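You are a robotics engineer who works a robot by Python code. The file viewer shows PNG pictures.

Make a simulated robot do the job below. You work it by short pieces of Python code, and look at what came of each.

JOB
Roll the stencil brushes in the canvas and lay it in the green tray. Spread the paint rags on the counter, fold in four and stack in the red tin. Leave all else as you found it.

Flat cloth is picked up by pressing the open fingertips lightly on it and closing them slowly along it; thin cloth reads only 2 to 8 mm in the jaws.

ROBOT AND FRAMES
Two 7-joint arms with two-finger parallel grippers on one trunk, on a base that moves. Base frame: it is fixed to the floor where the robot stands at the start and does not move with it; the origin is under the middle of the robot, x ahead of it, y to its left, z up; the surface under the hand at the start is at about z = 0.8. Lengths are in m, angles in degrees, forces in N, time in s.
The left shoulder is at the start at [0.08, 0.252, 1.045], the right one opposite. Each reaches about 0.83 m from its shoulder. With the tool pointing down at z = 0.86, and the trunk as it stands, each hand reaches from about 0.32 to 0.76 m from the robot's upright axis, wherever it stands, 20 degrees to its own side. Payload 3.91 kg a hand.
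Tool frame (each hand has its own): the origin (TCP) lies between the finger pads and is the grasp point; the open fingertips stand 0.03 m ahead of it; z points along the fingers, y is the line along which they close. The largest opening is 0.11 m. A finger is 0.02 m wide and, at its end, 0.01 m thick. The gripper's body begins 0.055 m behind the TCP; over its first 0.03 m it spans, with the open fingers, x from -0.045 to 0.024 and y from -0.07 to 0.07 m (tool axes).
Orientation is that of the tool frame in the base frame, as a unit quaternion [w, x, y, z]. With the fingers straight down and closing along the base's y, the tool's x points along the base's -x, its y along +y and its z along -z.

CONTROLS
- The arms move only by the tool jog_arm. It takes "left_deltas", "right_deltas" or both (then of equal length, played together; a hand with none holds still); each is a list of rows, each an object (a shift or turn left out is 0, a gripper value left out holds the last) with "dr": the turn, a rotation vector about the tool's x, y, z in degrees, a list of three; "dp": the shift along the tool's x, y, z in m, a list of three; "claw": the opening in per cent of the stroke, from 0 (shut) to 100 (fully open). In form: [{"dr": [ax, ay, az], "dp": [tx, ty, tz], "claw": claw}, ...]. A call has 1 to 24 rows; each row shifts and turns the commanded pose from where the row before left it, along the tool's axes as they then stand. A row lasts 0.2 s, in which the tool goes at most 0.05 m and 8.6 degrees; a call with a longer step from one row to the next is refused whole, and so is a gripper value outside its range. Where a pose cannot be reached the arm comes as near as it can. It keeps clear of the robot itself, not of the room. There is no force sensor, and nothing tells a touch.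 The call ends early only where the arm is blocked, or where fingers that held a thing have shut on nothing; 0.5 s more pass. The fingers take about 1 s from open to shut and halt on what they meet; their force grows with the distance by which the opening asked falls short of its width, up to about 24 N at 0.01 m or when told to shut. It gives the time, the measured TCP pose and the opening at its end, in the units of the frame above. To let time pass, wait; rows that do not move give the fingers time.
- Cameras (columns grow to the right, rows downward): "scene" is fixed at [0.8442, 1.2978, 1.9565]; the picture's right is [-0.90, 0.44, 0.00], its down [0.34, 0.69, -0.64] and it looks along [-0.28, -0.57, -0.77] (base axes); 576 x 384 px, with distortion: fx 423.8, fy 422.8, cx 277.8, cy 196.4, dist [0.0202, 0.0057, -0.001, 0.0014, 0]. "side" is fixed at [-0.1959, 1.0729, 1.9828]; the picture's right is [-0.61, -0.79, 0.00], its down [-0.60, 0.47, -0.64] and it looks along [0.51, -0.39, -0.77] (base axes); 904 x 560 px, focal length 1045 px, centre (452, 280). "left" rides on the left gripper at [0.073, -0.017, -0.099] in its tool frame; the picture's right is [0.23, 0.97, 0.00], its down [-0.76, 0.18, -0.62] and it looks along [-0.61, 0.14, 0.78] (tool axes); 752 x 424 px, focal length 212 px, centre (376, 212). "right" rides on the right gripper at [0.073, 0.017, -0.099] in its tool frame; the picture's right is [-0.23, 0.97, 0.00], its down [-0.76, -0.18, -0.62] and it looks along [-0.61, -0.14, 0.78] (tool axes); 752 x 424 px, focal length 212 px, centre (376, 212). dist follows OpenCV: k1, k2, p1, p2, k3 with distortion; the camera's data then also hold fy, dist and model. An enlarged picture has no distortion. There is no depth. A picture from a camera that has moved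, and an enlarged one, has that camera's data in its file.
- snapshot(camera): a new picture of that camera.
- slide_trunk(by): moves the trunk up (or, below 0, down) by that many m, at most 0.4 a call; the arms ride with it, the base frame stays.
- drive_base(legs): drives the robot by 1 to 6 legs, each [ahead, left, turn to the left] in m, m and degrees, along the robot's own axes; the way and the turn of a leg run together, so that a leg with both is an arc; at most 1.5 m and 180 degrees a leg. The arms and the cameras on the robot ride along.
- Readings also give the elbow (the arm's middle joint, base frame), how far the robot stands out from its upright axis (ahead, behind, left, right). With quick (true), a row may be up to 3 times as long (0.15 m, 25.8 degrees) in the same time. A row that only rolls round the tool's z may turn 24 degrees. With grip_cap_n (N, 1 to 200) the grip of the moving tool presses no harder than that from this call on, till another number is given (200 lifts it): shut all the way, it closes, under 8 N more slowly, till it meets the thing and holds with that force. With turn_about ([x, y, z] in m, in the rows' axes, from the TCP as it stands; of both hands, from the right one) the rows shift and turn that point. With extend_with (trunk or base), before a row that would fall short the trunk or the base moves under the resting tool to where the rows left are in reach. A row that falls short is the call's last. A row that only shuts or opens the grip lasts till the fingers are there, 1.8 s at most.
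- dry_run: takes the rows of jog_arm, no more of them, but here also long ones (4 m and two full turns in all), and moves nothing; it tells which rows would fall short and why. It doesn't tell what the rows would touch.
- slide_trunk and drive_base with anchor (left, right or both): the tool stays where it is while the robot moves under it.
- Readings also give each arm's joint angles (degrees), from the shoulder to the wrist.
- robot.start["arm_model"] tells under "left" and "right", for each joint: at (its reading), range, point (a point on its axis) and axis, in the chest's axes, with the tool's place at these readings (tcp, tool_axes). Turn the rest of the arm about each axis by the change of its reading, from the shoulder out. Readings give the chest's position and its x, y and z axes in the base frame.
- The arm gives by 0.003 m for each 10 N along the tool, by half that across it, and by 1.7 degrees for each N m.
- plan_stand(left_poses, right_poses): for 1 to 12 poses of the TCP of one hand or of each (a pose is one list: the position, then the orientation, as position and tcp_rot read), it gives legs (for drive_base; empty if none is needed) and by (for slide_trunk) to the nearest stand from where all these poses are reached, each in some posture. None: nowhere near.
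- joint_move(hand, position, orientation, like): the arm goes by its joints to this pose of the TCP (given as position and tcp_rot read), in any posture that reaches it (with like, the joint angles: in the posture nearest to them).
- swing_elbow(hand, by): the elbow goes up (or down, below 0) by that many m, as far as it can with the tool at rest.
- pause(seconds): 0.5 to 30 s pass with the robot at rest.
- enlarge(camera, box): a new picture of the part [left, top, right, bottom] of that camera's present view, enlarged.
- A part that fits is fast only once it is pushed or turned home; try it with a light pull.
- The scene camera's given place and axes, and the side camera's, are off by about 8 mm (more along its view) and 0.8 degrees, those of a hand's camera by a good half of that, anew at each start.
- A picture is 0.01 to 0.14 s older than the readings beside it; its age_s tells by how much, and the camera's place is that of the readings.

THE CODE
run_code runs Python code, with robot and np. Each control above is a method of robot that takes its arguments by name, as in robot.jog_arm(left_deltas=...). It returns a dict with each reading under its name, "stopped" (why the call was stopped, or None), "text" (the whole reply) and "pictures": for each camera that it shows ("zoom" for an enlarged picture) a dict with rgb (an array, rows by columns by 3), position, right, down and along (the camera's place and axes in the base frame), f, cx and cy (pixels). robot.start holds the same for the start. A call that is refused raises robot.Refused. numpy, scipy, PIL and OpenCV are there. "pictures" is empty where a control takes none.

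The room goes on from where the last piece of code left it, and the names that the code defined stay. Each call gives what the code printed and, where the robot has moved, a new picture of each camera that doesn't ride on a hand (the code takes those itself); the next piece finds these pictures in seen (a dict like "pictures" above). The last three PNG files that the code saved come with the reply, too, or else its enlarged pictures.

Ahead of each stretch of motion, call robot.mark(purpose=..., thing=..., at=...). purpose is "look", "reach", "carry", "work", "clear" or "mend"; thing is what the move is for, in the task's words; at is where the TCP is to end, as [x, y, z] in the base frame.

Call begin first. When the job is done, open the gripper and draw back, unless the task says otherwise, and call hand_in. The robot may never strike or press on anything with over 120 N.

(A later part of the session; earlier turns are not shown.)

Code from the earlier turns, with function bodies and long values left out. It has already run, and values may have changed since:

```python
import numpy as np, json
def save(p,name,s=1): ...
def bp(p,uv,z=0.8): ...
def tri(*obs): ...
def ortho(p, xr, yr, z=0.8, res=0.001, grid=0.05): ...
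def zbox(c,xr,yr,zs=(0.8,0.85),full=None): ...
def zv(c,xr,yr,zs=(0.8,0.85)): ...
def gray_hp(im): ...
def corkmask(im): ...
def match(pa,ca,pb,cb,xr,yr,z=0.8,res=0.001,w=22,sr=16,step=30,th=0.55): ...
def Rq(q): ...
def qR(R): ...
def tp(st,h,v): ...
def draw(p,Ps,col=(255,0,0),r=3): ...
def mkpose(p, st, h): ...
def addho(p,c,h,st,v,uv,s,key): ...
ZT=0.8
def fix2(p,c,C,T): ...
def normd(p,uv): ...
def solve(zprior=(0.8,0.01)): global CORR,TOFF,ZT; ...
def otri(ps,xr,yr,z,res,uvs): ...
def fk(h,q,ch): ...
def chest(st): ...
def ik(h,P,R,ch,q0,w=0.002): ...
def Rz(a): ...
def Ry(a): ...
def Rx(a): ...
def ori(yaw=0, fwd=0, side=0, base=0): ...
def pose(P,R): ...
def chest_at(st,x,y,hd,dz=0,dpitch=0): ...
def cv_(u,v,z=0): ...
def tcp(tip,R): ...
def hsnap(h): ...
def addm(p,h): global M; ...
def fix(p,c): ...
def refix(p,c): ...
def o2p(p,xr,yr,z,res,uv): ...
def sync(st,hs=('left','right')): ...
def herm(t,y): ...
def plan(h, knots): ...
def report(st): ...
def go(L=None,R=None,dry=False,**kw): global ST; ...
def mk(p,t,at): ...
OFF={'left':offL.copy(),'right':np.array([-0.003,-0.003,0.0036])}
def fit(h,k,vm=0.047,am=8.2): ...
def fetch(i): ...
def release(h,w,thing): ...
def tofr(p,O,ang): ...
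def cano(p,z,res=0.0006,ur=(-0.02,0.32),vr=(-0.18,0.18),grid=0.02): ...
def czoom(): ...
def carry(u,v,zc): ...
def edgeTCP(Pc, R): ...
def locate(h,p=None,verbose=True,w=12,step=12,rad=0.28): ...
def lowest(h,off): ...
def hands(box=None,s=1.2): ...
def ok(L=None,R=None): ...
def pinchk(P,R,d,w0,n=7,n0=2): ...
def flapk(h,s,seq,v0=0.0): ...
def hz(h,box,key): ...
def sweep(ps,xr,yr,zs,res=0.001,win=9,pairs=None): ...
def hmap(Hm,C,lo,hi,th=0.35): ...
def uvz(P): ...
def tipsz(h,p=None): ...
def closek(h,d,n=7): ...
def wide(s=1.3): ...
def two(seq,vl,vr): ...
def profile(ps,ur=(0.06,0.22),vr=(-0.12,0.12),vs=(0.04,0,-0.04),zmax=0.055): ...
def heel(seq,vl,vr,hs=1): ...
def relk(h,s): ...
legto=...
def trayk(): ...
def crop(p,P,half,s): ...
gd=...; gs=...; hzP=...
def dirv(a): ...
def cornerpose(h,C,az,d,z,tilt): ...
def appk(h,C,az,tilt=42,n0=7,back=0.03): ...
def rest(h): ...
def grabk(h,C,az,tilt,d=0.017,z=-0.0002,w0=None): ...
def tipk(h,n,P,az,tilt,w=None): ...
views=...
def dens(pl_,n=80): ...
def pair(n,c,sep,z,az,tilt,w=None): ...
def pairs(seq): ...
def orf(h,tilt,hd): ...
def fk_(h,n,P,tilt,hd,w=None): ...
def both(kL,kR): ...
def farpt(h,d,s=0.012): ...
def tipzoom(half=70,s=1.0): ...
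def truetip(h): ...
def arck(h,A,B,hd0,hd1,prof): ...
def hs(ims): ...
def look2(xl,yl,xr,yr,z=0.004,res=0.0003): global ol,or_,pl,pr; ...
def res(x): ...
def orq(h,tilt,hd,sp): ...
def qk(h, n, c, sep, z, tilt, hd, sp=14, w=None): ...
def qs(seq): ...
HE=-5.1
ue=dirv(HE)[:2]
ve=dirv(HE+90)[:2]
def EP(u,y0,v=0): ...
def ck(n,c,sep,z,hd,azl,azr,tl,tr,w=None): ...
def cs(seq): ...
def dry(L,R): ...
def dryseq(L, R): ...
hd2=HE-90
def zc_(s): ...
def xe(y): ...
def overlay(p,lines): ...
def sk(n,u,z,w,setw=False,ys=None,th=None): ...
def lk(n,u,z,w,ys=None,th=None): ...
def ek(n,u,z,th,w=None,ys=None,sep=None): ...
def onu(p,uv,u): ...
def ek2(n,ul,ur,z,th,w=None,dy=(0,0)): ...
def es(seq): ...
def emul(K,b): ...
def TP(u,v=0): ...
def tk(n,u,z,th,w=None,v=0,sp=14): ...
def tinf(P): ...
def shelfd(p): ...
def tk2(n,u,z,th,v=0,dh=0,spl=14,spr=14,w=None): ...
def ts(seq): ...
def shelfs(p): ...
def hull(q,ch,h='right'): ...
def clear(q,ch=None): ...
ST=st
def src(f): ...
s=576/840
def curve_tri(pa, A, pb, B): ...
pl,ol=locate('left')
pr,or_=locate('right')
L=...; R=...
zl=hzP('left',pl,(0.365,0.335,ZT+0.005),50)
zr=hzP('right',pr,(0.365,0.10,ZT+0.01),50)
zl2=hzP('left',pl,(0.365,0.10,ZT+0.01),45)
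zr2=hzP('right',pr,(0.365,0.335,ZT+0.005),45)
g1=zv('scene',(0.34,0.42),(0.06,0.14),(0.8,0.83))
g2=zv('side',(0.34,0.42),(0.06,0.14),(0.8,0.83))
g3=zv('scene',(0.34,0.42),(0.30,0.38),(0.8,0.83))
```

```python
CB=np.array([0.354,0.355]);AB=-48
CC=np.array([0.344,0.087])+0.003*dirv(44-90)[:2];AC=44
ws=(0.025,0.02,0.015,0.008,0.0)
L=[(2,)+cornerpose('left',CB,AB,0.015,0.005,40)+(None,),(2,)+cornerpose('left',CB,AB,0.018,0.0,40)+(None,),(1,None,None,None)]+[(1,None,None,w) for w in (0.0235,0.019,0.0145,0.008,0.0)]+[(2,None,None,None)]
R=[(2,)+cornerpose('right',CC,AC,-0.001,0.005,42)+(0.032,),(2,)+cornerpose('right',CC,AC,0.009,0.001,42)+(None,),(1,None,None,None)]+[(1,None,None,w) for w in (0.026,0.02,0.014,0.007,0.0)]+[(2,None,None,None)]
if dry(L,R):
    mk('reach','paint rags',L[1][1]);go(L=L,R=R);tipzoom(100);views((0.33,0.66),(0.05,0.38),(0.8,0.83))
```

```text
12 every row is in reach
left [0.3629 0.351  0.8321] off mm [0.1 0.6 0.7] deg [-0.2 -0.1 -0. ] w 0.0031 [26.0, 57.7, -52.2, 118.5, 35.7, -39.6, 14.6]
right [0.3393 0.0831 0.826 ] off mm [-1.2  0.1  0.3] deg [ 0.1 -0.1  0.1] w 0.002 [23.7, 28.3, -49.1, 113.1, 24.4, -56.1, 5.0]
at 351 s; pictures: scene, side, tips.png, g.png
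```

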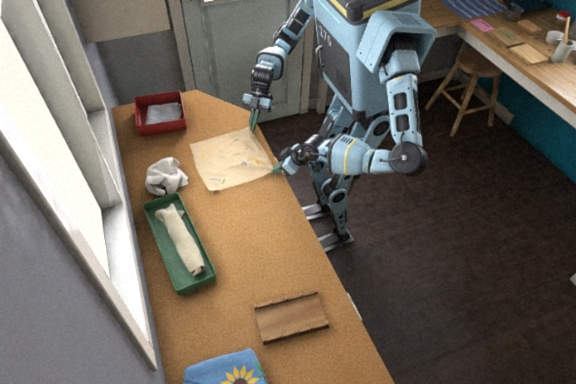

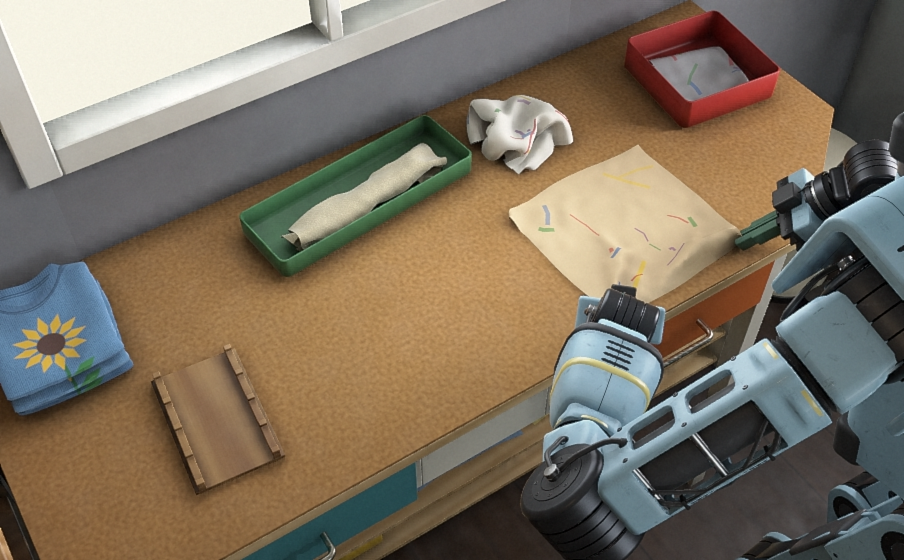

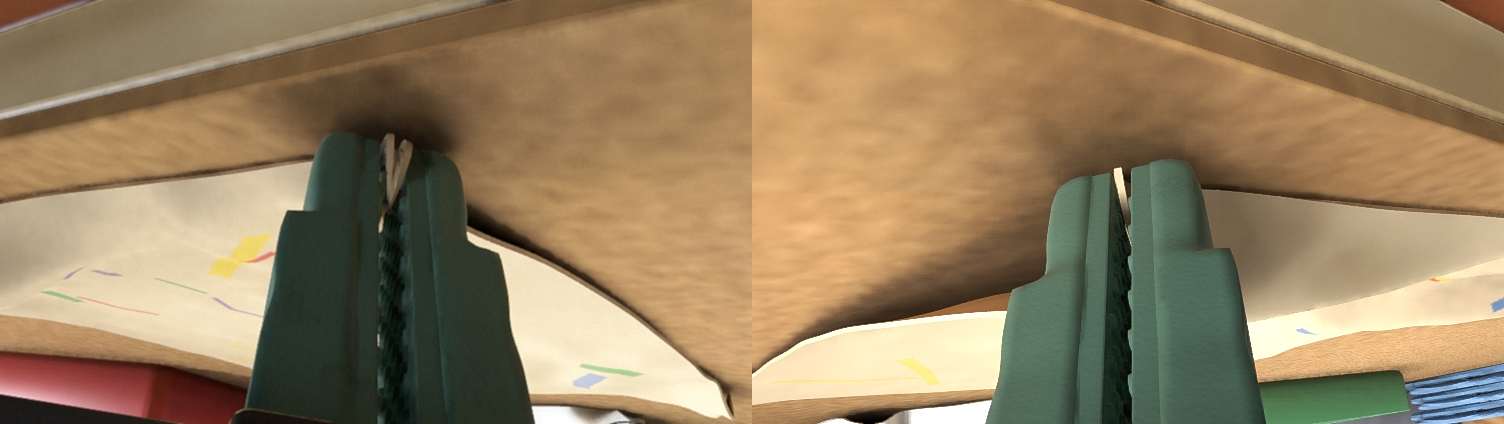

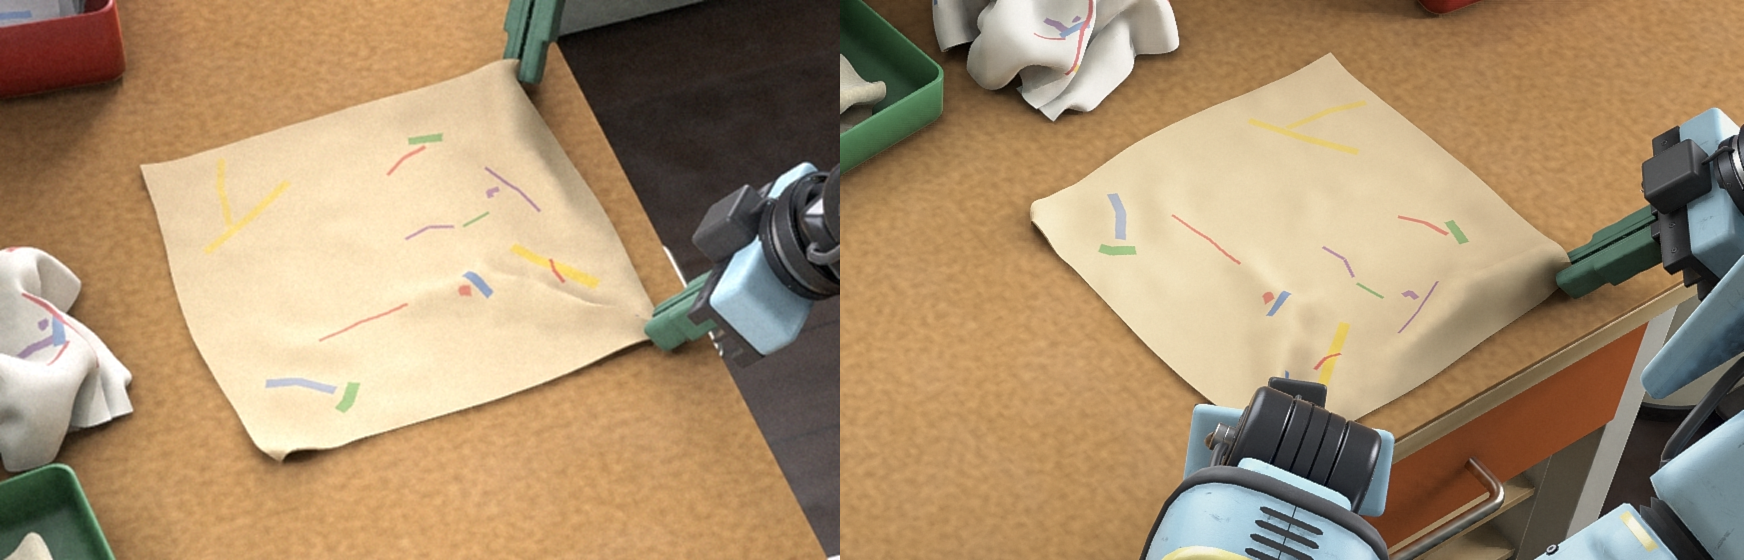

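```python
OFF['left']=np.array([-0.004,0.0,-0.001]);OFF['right']=np.array([0.0025,0,0.0055])
YT=0.215;UC=0.113;SP=0.24
S1=[(3,(0.39,0.215),SP,0.07,-6,43,48,36,38),(3,(0.435,0.22),SP,0.18,-18,42,48,30,32),(4,(0.458,0.23),SP,0.256,-46,41,54,22,26),(4,(0.452,0.236),SP,0.264,-73,40,60,17,22),(3,zc_(-0.032),SP,0.258,hd2,38,65,14,20)]
S2=[(2,zc_(-0.012),SP,0.232,hd2,38,65,12,20),(2,zc_(0.032),SP,0.206,hd2,38,65,10,18),(3,zc_(0.09),SP,0.16,hd2,36,65,8,16),(3,zc_(0.145),SP,0.11,hd2,34,65,8,16),(2,zc_(0.13),SP,0.09,hd2,34,65,10,18),(3,zc_(0.075),SP,0.055,hd2,36,65,16,22),(3,zc_(0.02),SP,0.024,hd2,36,65,24,26)]
L,R=cs(S1+S2);print([k[0] for k in L]);dryseq(L,R)
L,R=cs(S1)
if dry(L,R):
    mk('work','paint rags',L[-1][1]);go(L=L,R=R);views((0.3,0.62),(0.16,0.30),(0.8,1.08));hands()
```

```text
[3, 4, 4, 4, 3, 2, 2, 3, 3, 2, 3, 3]
left hand would fall short: row 9, 10, 11, 12 (row 9: the arm is stretched; short by 0.073 m and 2.0 degrees; the last pose is in reach with the trunk moved by -0.15 m; with extend_with the robot looks for a place from which the rows are in reach)
18 every row is in reach
left [0.5745 0.2315 1.0897] off mm [-1.3  0.   0.4] deg [ 0.2 -0.1 -0. ] w 0.0029 [95.4, 9.6, -63.9, 44.0, 81.2, -103.8, -94.1]
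right [0.3164 0.2516 1.0825] off mm [-0.  -1.   0.6] deg [-0.5 -0.3 -0. ] w 0.002 [95.6, -11.3, -82.4, 96.4, 68.7, -112.7, 127.0]
at 356 s; pictures: scene, side, g.png, hands.png
```

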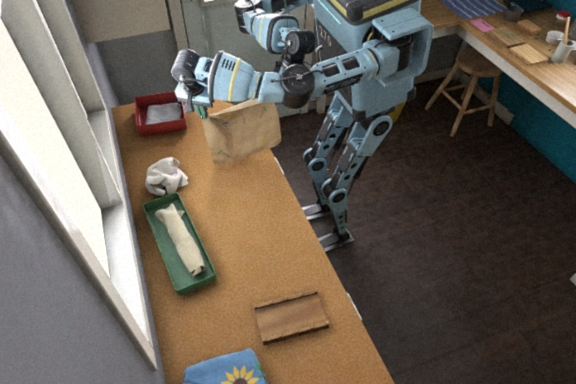

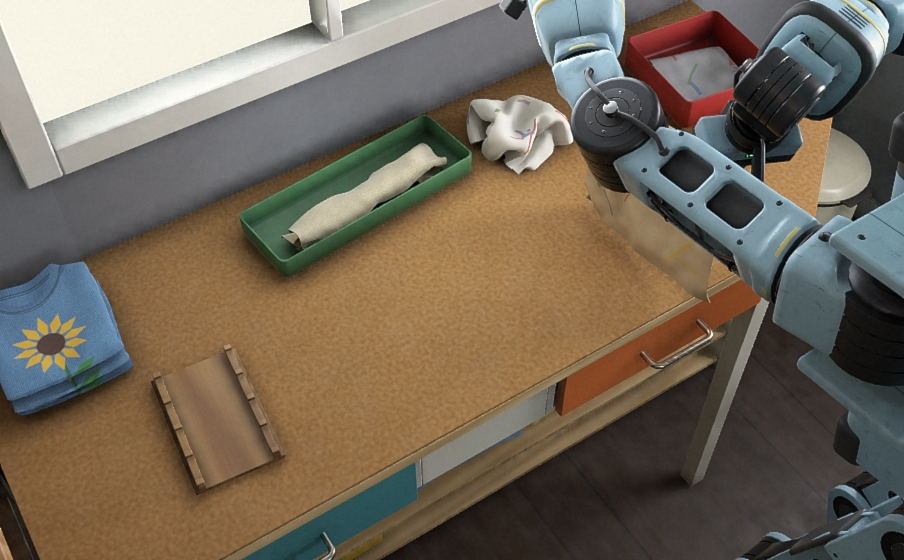

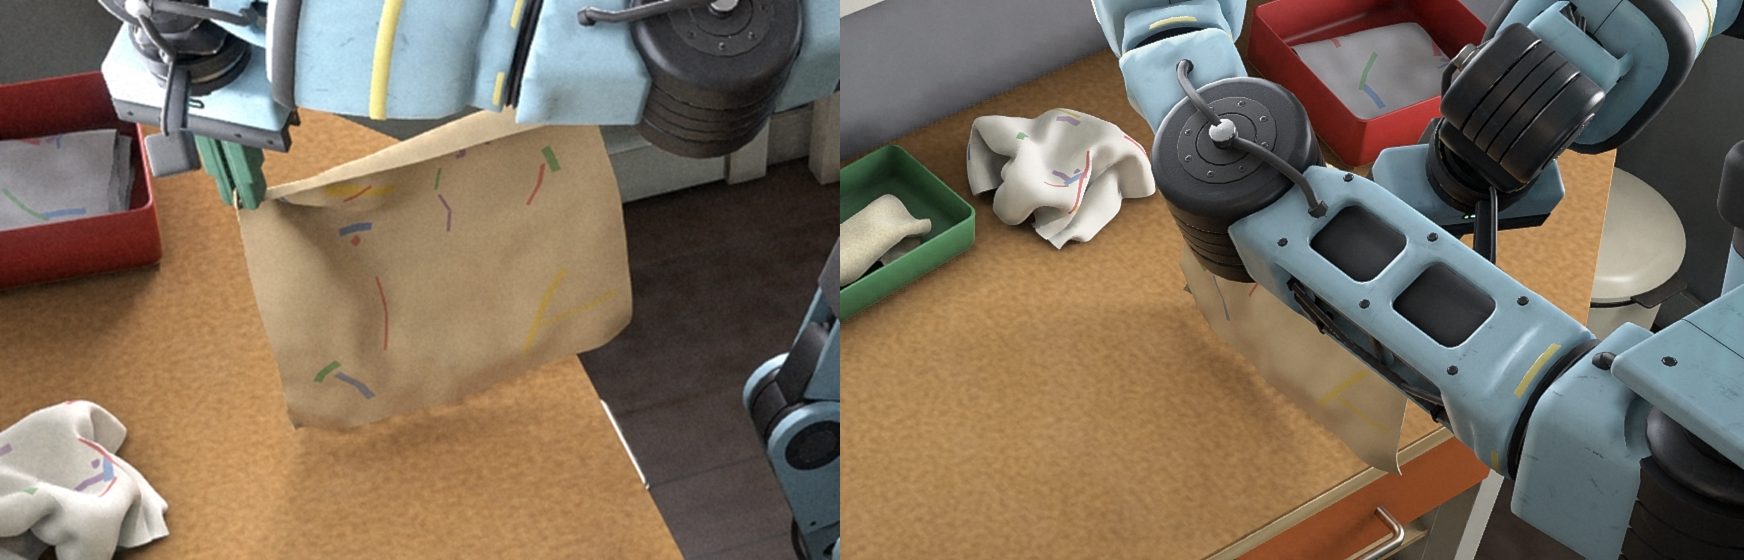

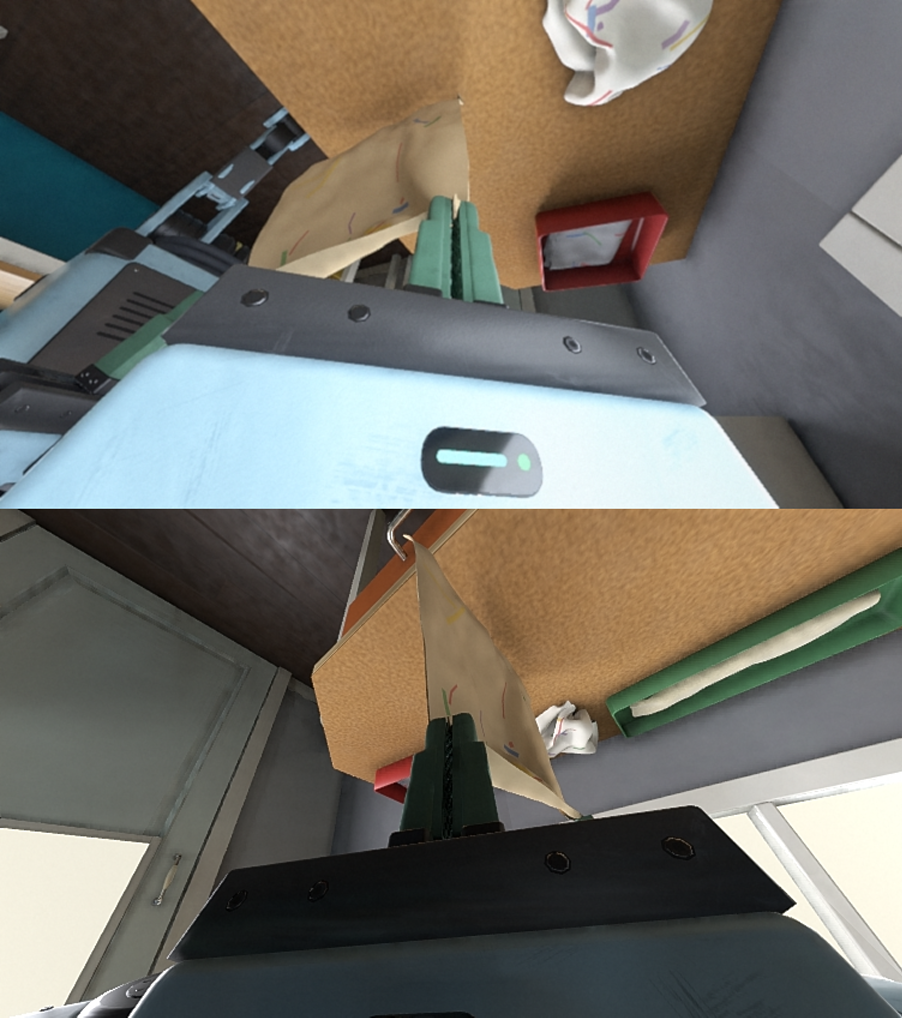

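```python
pl,ol=locate('left');pr,or_=locate('right')
print('tail far',tri((gs,(296*s,429*s)),(pl,(461/1.2,98/1.2))),tri((gs,(296*s,429*s)),(gd,(1184-840,288))))
print('tail near',tri((gd,(1400-840,473)),(pr,(404/1.2,(538-509)/1.2))))
print(truetip('left'),truetip('right'))
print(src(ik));print([j['range'] for j in robot.start['arm_model']['right']['joints']] if 'joints' in robot.start['arm_model']['right'] else robot.start['arm_model']['right'].keys())
def mkS2(YT_,azl,tlp,zs=(0.232,0.206,0.16,0.11,0.09,0.055,0.024),ss=(-0.012,0.032,0.09,0.145,0.13,0.075,0.02),azr=65):
    ns=(2,2,3,3,2,3,3);tl=(12,10,8,8,10,16,24);tr=(20,18,16,16,18,22,26)
    return [(n,EP(UC,YT_,-s_),SP,z_,hd2,azl,azr,t+tlp,t2) for n,s_,z_,t,t2 in zip(ns,ss,zs,tl,tr)]
for YT_ in (0.215,0.27,0.30):
    for azl,tlp in((36,0),(15,0),(10,-8)):
        print(YT_,azl,tlp,end=' ');L,R=cs(mkS2(YT_,azl,tlp));dryseq(L,R)
```

```text
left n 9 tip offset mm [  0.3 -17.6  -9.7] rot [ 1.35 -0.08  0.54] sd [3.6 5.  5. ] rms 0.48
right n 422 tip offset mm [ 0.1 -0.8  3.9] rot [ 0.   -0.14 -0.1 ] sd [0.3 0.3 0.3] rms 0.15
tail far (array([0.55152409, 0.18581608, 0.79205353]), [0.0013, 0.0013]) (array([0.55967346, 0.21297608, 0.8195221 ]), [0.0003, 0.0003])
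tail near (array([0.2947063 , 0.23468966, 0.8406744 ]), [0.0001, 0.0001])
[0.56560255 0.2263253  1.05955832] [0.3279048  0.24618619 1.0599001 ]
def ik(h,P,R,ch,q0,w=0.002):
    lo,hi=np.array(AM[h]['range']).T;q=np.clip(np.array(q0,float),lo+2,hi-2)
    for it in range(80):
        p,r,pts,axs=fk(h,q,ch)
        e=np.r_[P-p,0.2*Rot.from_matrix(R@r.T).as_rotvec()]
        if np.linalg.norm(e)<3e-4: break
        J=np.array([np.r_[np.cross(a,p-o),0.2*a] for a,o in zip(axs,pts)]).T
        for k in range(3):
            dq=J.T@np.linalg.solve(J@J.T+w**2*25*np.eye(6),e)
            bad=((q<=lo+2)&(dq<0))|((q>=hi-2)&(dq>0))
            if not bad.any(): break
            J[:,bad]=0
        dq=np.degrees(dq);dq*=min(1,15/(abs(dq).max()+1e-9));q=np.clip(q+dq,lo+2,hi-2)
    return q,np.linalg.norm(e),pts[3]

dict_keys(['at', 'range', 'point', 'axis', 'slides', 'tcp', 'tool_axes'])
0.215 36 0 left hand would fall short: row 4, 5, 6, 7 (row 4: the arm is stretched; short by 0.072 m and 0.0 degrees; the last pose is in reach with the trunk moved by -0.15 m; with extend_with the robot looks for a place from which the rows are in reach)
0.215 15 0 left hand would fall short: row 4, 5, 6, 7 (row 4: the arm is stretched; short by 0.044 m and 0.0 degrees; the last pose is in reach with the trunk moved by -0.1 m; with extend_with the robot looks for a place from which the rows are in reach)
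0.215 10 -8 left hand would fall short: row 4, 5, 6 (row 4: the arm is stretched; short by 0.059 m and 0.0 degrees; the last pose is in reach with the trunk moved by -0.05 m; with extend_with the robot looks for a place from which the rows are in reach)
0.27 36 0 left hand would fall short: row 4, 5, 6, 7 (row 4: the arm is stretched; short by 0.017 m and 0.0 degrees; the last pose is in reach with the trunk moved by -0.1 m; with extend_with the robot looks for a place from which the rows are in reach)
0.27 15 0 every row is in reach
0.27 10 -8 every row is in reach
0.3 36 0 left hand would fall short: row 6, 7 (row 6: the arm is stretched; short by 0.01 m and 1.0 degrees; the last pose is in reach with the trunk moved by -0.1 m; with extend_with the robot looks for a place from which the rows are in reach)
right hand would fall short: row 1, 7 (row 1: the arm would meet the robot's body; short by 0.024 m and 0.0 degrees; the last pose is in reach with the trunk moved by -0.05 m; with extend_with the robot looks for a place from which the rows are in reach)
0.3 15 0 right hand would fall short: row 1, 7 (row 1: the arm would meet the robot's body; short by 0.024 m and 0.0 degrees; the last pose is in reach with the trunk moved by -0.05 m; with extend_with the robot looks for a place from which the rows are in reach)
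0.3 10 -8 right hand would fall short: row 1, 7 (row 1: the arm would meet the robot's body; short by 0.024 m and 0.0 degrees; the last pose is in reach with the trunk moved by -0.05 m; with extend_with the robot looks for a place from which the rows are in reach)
at 358 s; pictures: scene, side
```

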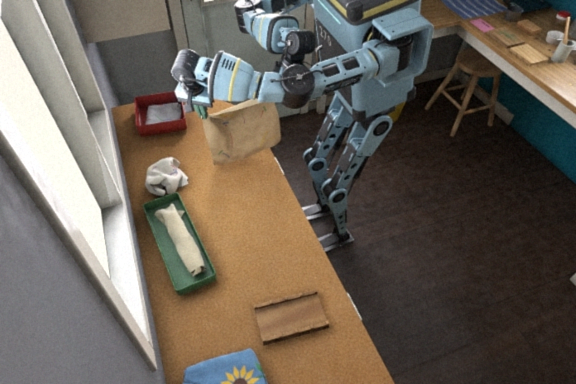

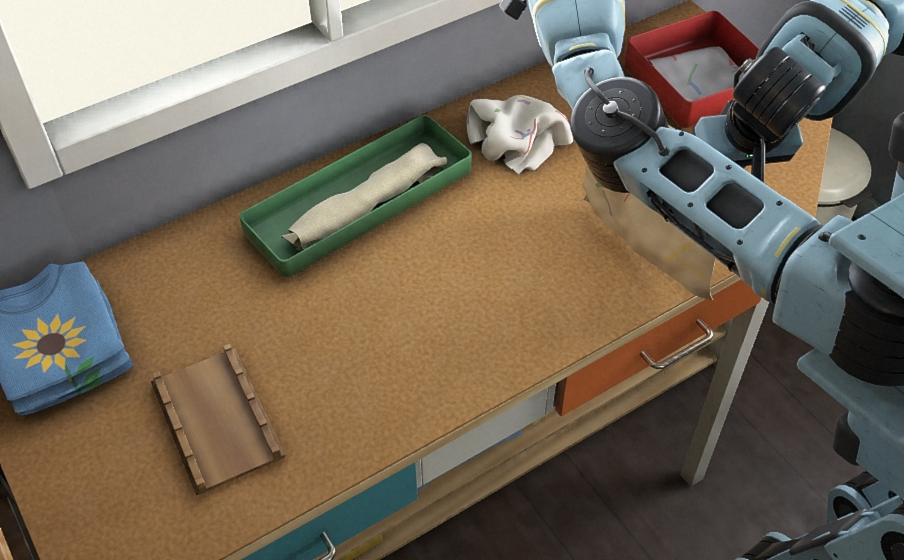

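```python
views((0.28,0.62),(0.16,0.30),(0.8,0.9));pr,or_=locate('right');zr=hz('right',[280,0,460,102],pr['key']);save(zr['rgb'],'r')
UC=0.123
for YT_ in (0.265,0.28):
    for azl,tlp in((28,0),(20,0),(20,8),(28,8),(14,6)):
        print(YT_,azl,tlp,end=' ');L,R=cs(mkS2(YT_,azl,tlp));dryseq(L,R)
YS=0.21;SQ=0.092
L,R=cs(mkS2(0.275,15,4))
L2,R2=qs([(6,EP(0.0,YS+0.02),0.19,0.07,22,-45,10,0.04),(5,EP(-0.045,YS+0.005),0.125,0.05,46,HE-8,14,0.045),lk(1,-0.049,-0.008,0.055),lk(2,-0.041,-0.039,0.074),lk(2,-0.0105,-0.038,0.074),lk(2,-0.0045,0.011,0.0),ek(3,-0.02,0.268,22),ek(3,0.21,0.10,-4)])
dryseq(L+L2,R+R2)
```

```text
right n 423 tip offset mm [ 0.2 -0.8  3.9] rot [ 0.   -0.13 -0.1 ] sd [0.3 0.3 0.3] rms 0.15
0.265 28 0 left hand would fall short: row 4, 5, 6, 7 (row 4: the arm is stretched; short by 0.035 m and 0.0 degrees; the last pose is in reach with the trunk moved by -0.1 m; with extend_with the robot looks for a place from which the rows are in reach)
0.265 20 0 left hand would fall short: row 4, 5, 6, 7 (row 4: the arm is stretched; short by 0.022 m and 0.0 degrees; the last pose is in reach with the trunk moved by -0.1 m; with extend_with the robot looks for a place from which the rows are in reach)
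0.265 20 8 left hand would fall short: row 4, 5, 6, 7 (row 4: the arm is stretched; short by 0.025 m and 0.0 degrees; the last pose is in reach with the trunk moved by -0.1 m; with extend_with the robot looks for a place from which the rows are in reach)
0.265 28 8 left hand would fall short: row 4, 5, 6, 7 (row 4: the arm is stretched; short by 0.051 m and 0.0 degrees; the last pose is in reach with the trunk moved by -0.15 m; with extend_with the robot looks for a place from which the rows are in reach)
0.265 14 6 left hand would fall short: row 4, 5, 7 (row 4: the arm is stretched; short by 0.01 m and 0.0 degrees; the last pose is in reach with the trunk moved by -0.1 m; with extend_with the robot looks for a place from which the rows are in reach)
0.28 28 0 left hand would fall short: row 4, 5, 6, 7 (row 4: the arm is stretched; short by 0.022 m and 0.0 degrees; the last pose is in reach with the trunk moved by -0.1 m; with extend_with the robot looks for a place from which the rows are in reach)
0.28 20 0 left hand would fall short: row 4, 5, 7 (row 4: the arm is stretched; short by 0.007 m and 0.0 degrees; the last pose is in reach with the trunk moved by -0.1 m; with extend_with the robot looks for a place from which the rows are in reach)
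0.28 20 8 left hand would fall short: row 4, 5, 6, 7 (row 4: joint 4 at its end (1 is at the shoulder); short by 0.013 m and 0.0 degrees; the last pose is in reach with the trunk moved by -0.1 m; with extend_with the robot looks for a place from which the rows are in reach)
0.28 28 8 left hand would fall short: row 4, 5, 6, 7 (row 4: the arm is stretched; short by 0.038 m and 0.0 degrees; the last pose is in reach with the trunk moved by -0.15 m; with extend_with the robot looks for a place from which the rows are in reach)
0.28 14 6 left hand would fall short: row 7 (row 7: the arm is stretched; short by 0.034 m and 4.0 degrees; the last pose is in reach with the trunk moved by -0.1 m; with extend_with the robot looks for a place from which the rows are in reach)
left hand would fall short: row 7, 14 (row 7: the arm is stretched; short by 0.034 m and 4.0 degrees; another posture of the arm reaches the last pose; with extend_with the robot looks for a place from which the rows are in reach)
at 358 s; pictures: scene, side, g.png, r.png
```

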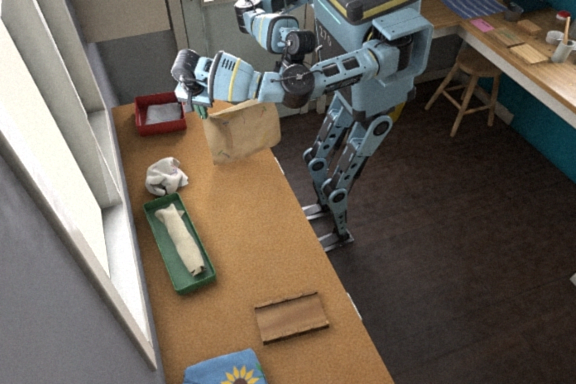

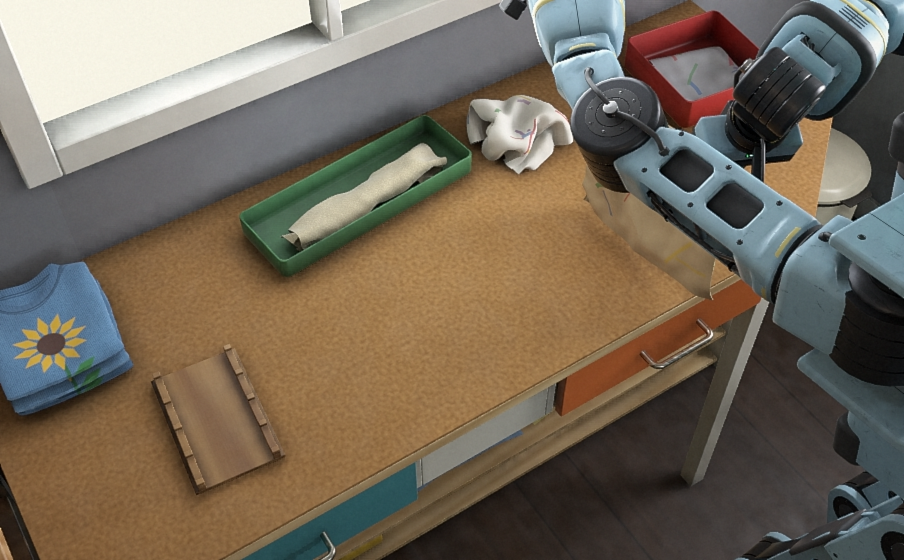

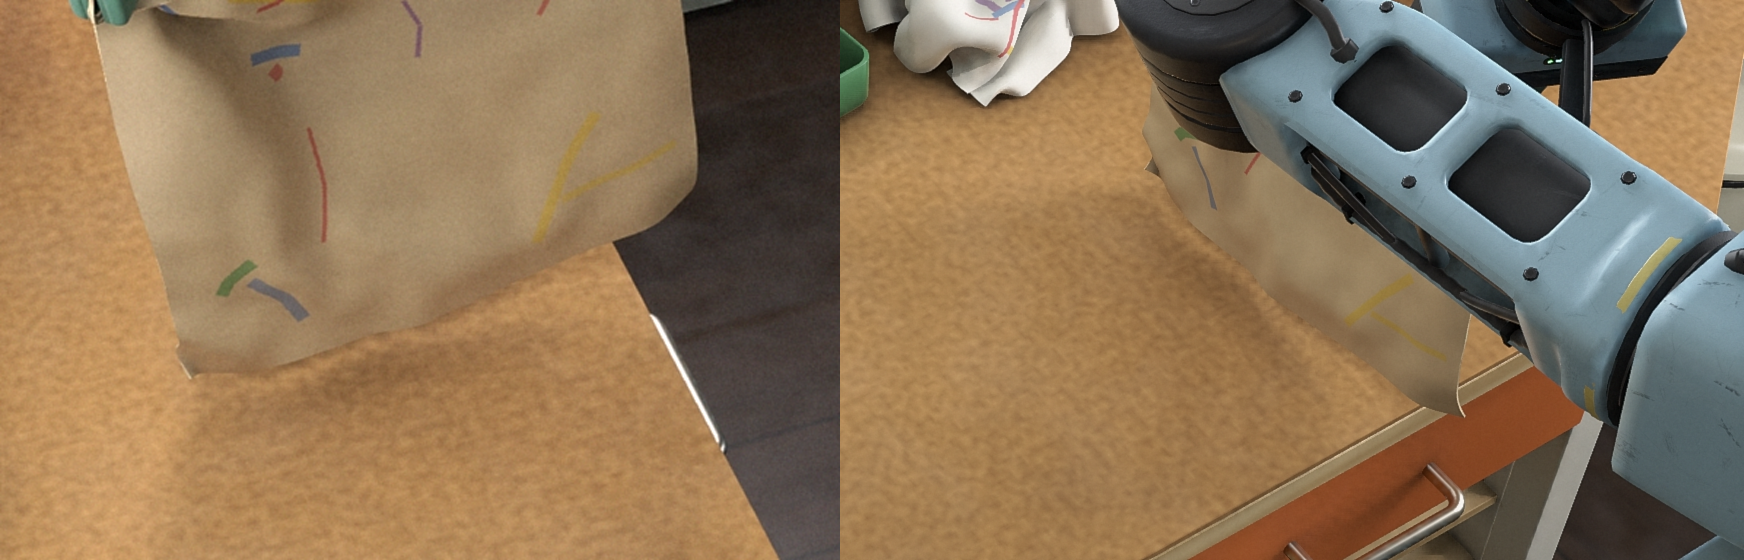

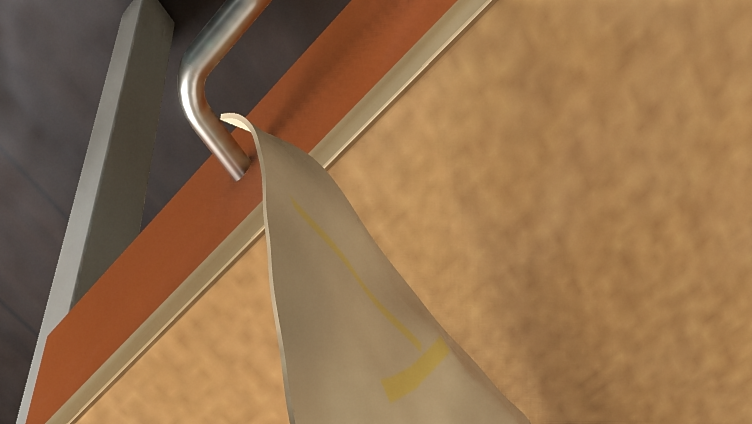

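```python
print('tail far',tri((gs,(191*s,377*s)),(gd,(1146-840,168))))
print('tail near',tri((gd,(1463-840,416)),(zr,(221,117))))
UC=0.122
for b in [(0.03,0.13,-5.4),(0.03,0.15,-12),(0.0,0.15,-16),(0.05,0.15,-5.4),(0.0,0.13,-14)]:
    L,R=cs([(2,EP(UC,0.215,0.032),SP,0.258,hd2,38,65,14,20)]+mkS2(0.215,34,0)+[(2,EP(UC,0.215,0.005),SP,0.012,hd2,32,62,30,27)])
    print(b,end=' ');dryseq(emul(L,b),emul(R,b))
print(ST['robot x, y, heading'],[k for k in ST.keys()])
```

```text
tail far (array([0.56053419, 0.22322278, 0.81791385]), [0.0003, 0.0003])
tail near (array([0.29554507, 0.22745029, 0.83481443]), [0.0007, 0.0007])
(0.03, 0.13, -5.4) right hand would fall short: row 1, 9 (row 1: the arm would meet the robot's body; short by 0.011 m and 0.0 degrees; the last pose is in reach with the trunk moved by -0.05 m; with extend_with the robot looks for a place from which the rows are in reach)
(0.03, 0.15, -12) right hand would fall short: row 1, 9 (row 1: the arm would meet the robot's body; short by 0.028 m and 2.0 degrees; no clear posture reaches the last pose from here; it does with the base 0.071 m ahead and 0.071 to the left; it does with the tool turned by [7.0, 13.0, 0.0] degrees about the base axes; with extend_with the robot looks for a place from which the rows are in reach)
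(0.0, 0.15, -16) right hand would fall short: row 1, 2, 8, 9 (row 1: the arm would meet the robot's body; short by 0.042 m and 5.0 degrees; no clear posture reaches the last pose from here; it does with the base 0.071 m ahead and 0.071 to the left; it does with the tool turned by [13.0, 6.0, 5.0] degrees about the base axes; with extend_with the robot looks for a place from which the rows are in reach)
(0.05, 0.15, -5.4) every row is in reach
(0.0, 0.13, -14) right hand would fall short: row 1, 2, 8, 9 (row 1: the arm would meet the robot's body; short by 0.052 m and 5.0 degrees; no clear posture reaches the last pose from here; it does with the base 0.071 m ahead and 0.071 to the left; it does with the tool turned by [13.0, 6.0, 5.0] degrees about the base axes; with extend_with the robot looks for a place from which the rows are in reach)
[-0.0328, 0.1737, -5.4] ['stopped', 'text', 't', 'left_position', 'left_tcp_rot', 'left_grip_width', 'left_joint angles', 'left_elbow', 'right_position', 'right_tcp_rot', 'right_grip_width', 'right_joint angles', 'right_elbow', "left joints allow a turn about the tool's z of", "right joints allow a turn about the tool's z of", 'trunk travel left (down, up)', 'robot x, y, heading', 'stands out', 'chest position', 'chest axes', 'pictures']
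at 358 s; pictures: scene, side
```

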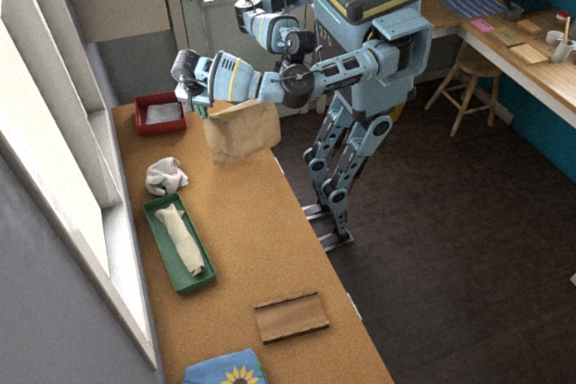

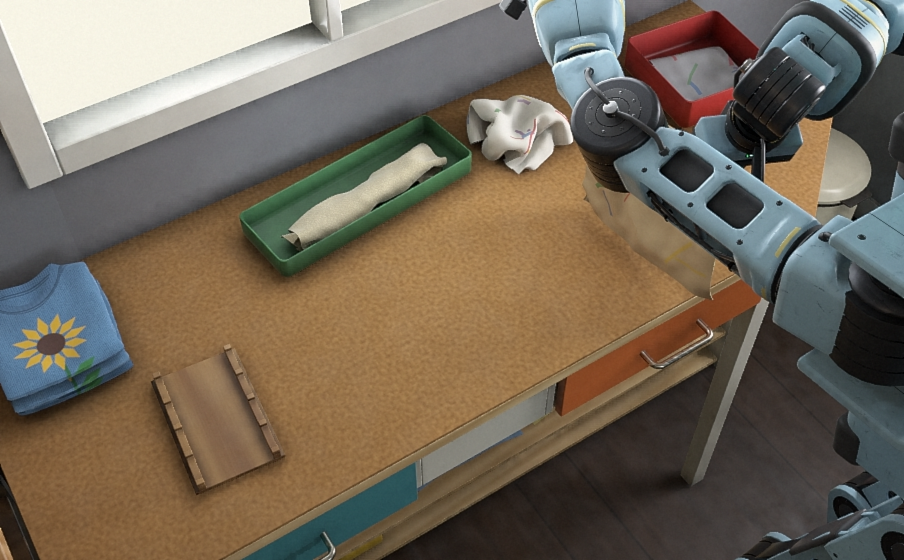

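```python
def cs2(seq):
    # (n,u,s,zl,zr,azl,azr,tl,tr,w)
    kL=[];kR=[]
    for a in seq:
        n,u,s_,zl_,zr_,azl,azr,tl,tr=a[:9];w=a[9] if len(a)>9 else None
        kL.append(ck(n,EP(u,YT,-s_),SP,zl_,hd2,azl,azr,tl,tr,w)[0]);kR.append(ck(n,EP(u,YT,-s_),SP,zr_,hd2,azl,azr,tl,tr,w)[1])
    return both(kL,kR)
YT=0.215
Z1=[(2,0.116,-0.014,0.238,0.224,38,65,12,20),(2,0.116,0.03,0.21,0.196,38,65,10,18),(3,0.115,0.088,0.158,0.146,36,65,8,16),(3,0.114,0.143,0.107,0.098,34,65,8,16),(2,0.113,0.13,0.09,0.084,34,65,10,18),(3,0.112,0.078,0.055,0.052,36,65,16,22),(3,0.111,0.025,0.025,0.025,36,64,23,26)]
L,R=cs2(Z1);b=(0.056,0.16,-5.4)
if dryseq(emul(L,b),emul(R,b)):
    mk('work','paint rags',R[-1][1])
    st=robot.drive_base(legs=[legto(*b)],anchor='both');ST=st;sync(st);print(st['robot x, y, heading'],st['stopped'],truetip('left'),truetip('right'));report(st)
    views((0.28,0.62),(0.16,0.30),(0.8,0.9))
    L,R=cs2(Z1);dry(L,R)
```

```text
every row is in reach
[0.0547, 0.1581, -5.5] None [0.56582113 0.22611363 1.06003966] [0.32690615 0.24677697 1.05955136]
left [0.5747 0.2312 1.0902] off mm [0. 0. 0.] deg [0. 0. 0.] w 0.0029 [87.4, 23.9, -60.9, 80.5, 86.1, -106.6, -73.4]
right [0.3155 0.2521 1.0822] off mm [0. 0. 0.] deg [0. 0. 0.] w 0.002 [95.8, -17.1, -84.0, 105.8, 75.0, -115.8, 143.5]
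18 every row is in reach
at 361 s; pictures: scene, side, g.png
```

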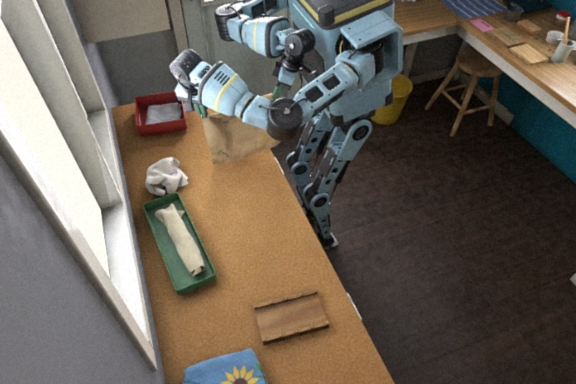

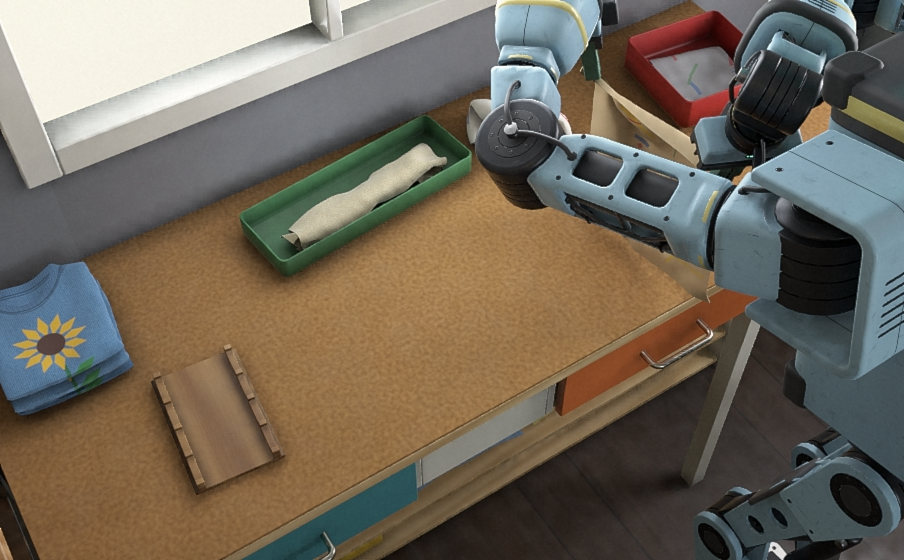

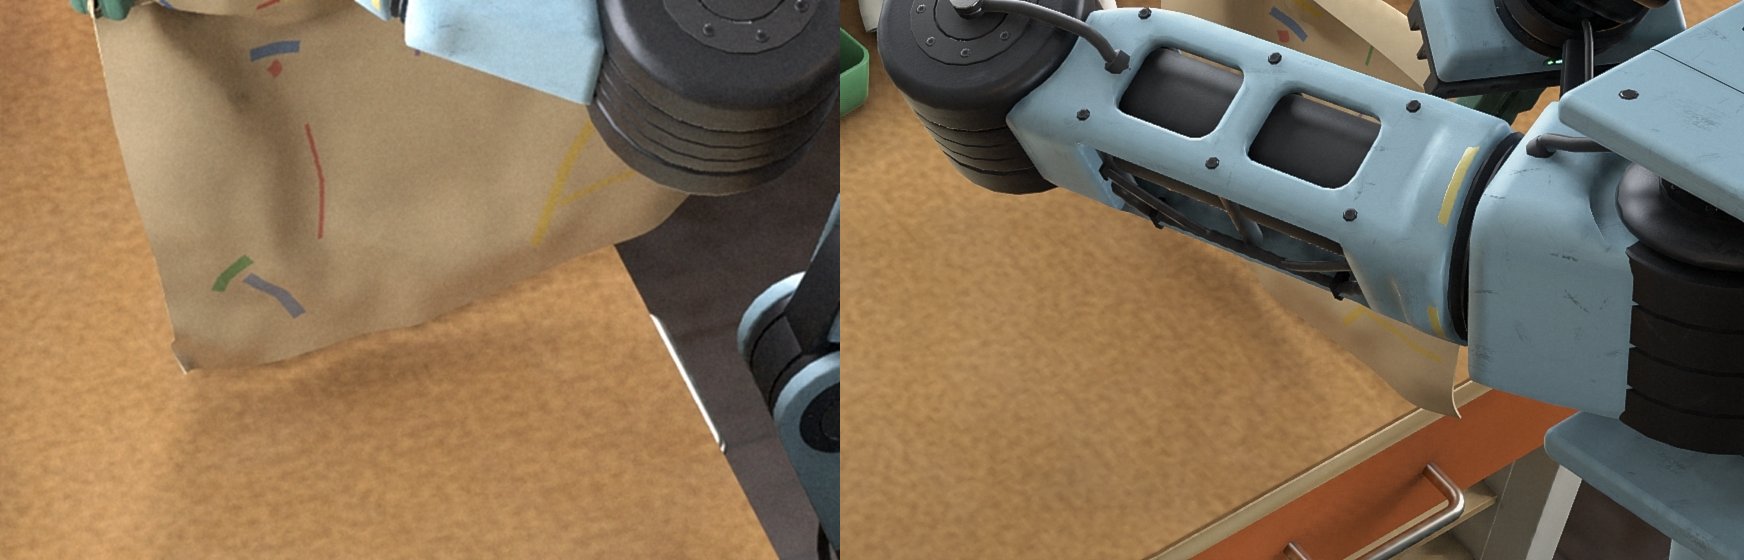

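```python
q=ST['right_joint angles'];cl=[]
for k in R:
    q=ik('right',k[1],k[2],chest(ST),q)[0];cl.append(np.round(clear(q),3))
print(cl)
if min(min(c) for c in cl)>0.05:
    mk('work','paint rags',L[-1][1]);go(L=L,R=R);views((0.28,0.62),(0.05,0.25),(0.8,0.85));hands()
```

```text
[array([0.301, 0.613]), array([0.258, 0.573]), array([0.205, 0.526]), array([0.156, 0.492]), array([0.175, 0.509]), array([0.236, 0.564]), array([0.297, 0.622])]
left [0.5714 0.1778 0.8544] off mm [-0.1 -0.6 -0.4] deg [ 0.1 -0.2  0.3] w 0.0029 [70.2, 14.1, -69.6, 58.2, 81.1, -81.9, -88.0]
right [0.3066 0.1974 0.8477] off mm [-0.4 -0.3  0.1] deg [-0.1  0.2  0.1] w 0.002 [80.7, -12.1, -117.7, 103.3, 51.3, -96.5, 150.9]
at 366 s; pictures: scene, side, g.png, hands.png
```

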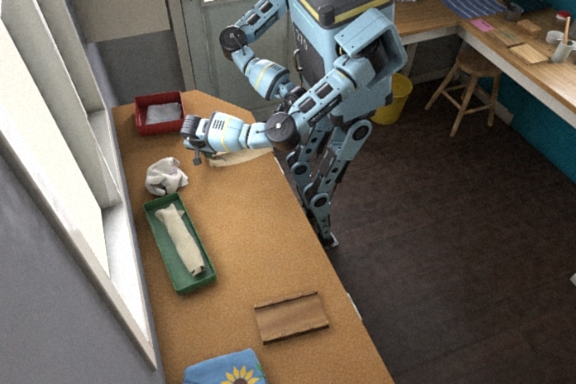

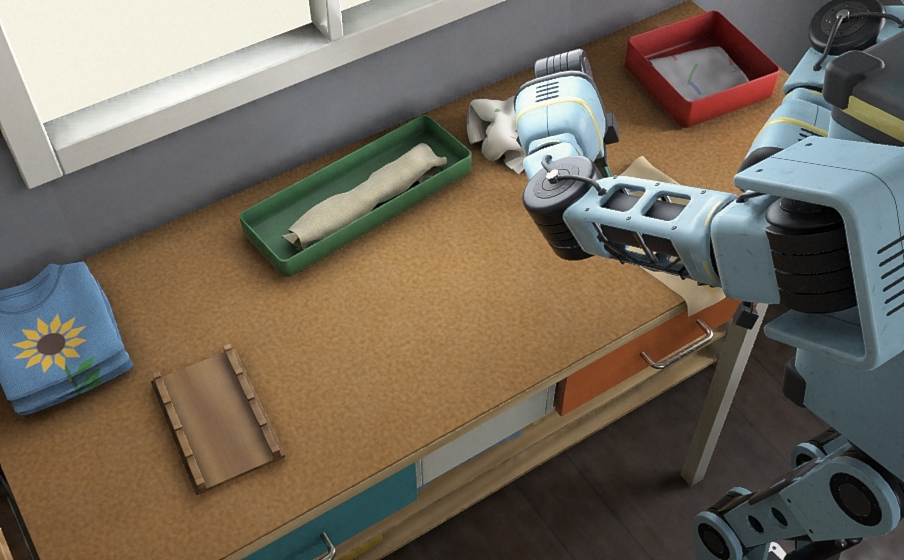

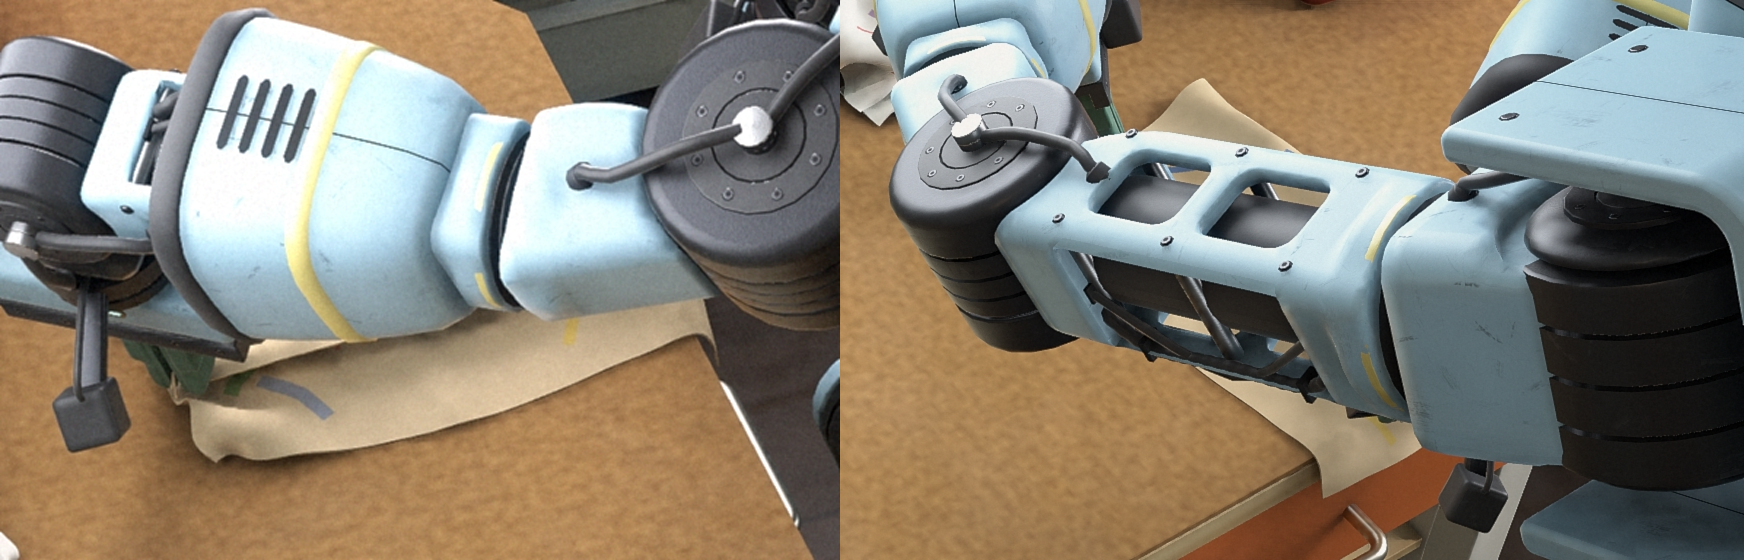

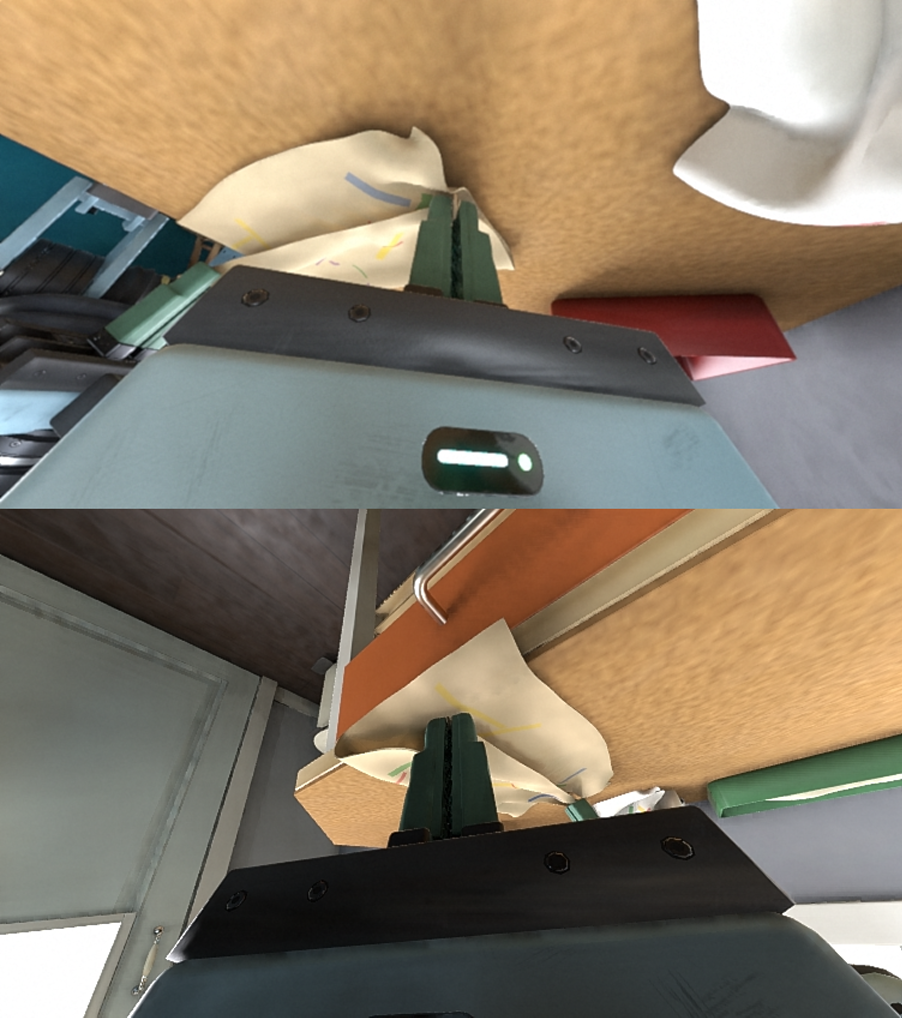

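```python
look2((0.40,0.64),(0.04,0.28),(0.26,0.50),(0.04,0.28),z=0.003,res=0.0003)
def uv(P,name=''):
    P=np.array(P[0] if isinstance(P,tuple) else P);d=P[:2]-EP(0,0.0);u=d@ue;y0=d@ve*ve[1]
    print(name,'u %.4f y0 %.4f z %.4f'%(u,y0,P[2]-ZT));return u,y0
uv(tri((gd,(1324-840,498)),(pr,(503/1.2,(619-509)/1.2))),'tail near corner')
uv(bp(gd,(1318-840,458),ZT+0.002),'tail at edge');uv(bp(pr,(527/1.2,(664-509)/1.2),ZT+0.002),'tail at edge')
uv(tri((gs,(216*s,462*s)),(pl,(413/1.2,127/1.2))),'tail far corner')
uv(bp(gs,(400*s,437*s),ZT+0.002),'tail mid');uv(bp(gs,(600*s,372*s),ZT+0.002),'tail mid2')
uv(tri((gd,(1202-840,79)),(pl,(513/1.2,269/1.2))),'fold far')
for h,o in(('left',ol),('right',or_)):
    if o is not None: uv(tp(ST,h,(0,0,0.03))+o,h)
tipzoom(120)
```

```text
left n 371 tip offset mm [ 0.8  4.  -4.1] rot [ 0.69 -0.73 -0.33] sd [0.1 0.1 0.2] rms 0.2
right n 259 tip offset mm [ 2.5 -0.3  5.2] rot [ 0.04 -0.14 -0.25] sd [0.2 0.3 0.2] rms 0.12
tail near corner u -0.0125 y0 0.2329 z -0.0248
tail at edge u -0.0029 y0 0.2349 z 0.0020
tail at edge u -0.0021 y0 0.2357 z 0.0020
tail far corner u 0.2358 y0 0.2416 z 0.0087
tail mid u 0.1516 y0 0.2501 z 0.0020
tail mid2 u 0.0515 y0 0.2432 z 0.0020
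fold far u 0.2516 y0 0.1073 z 0.0152
left u 0.2355 y0 0.1939 z 0.0215
right u -0.0095 y0 0.1895 z 0.0247
at 366 s; pictures: o2.png, tips.png
```

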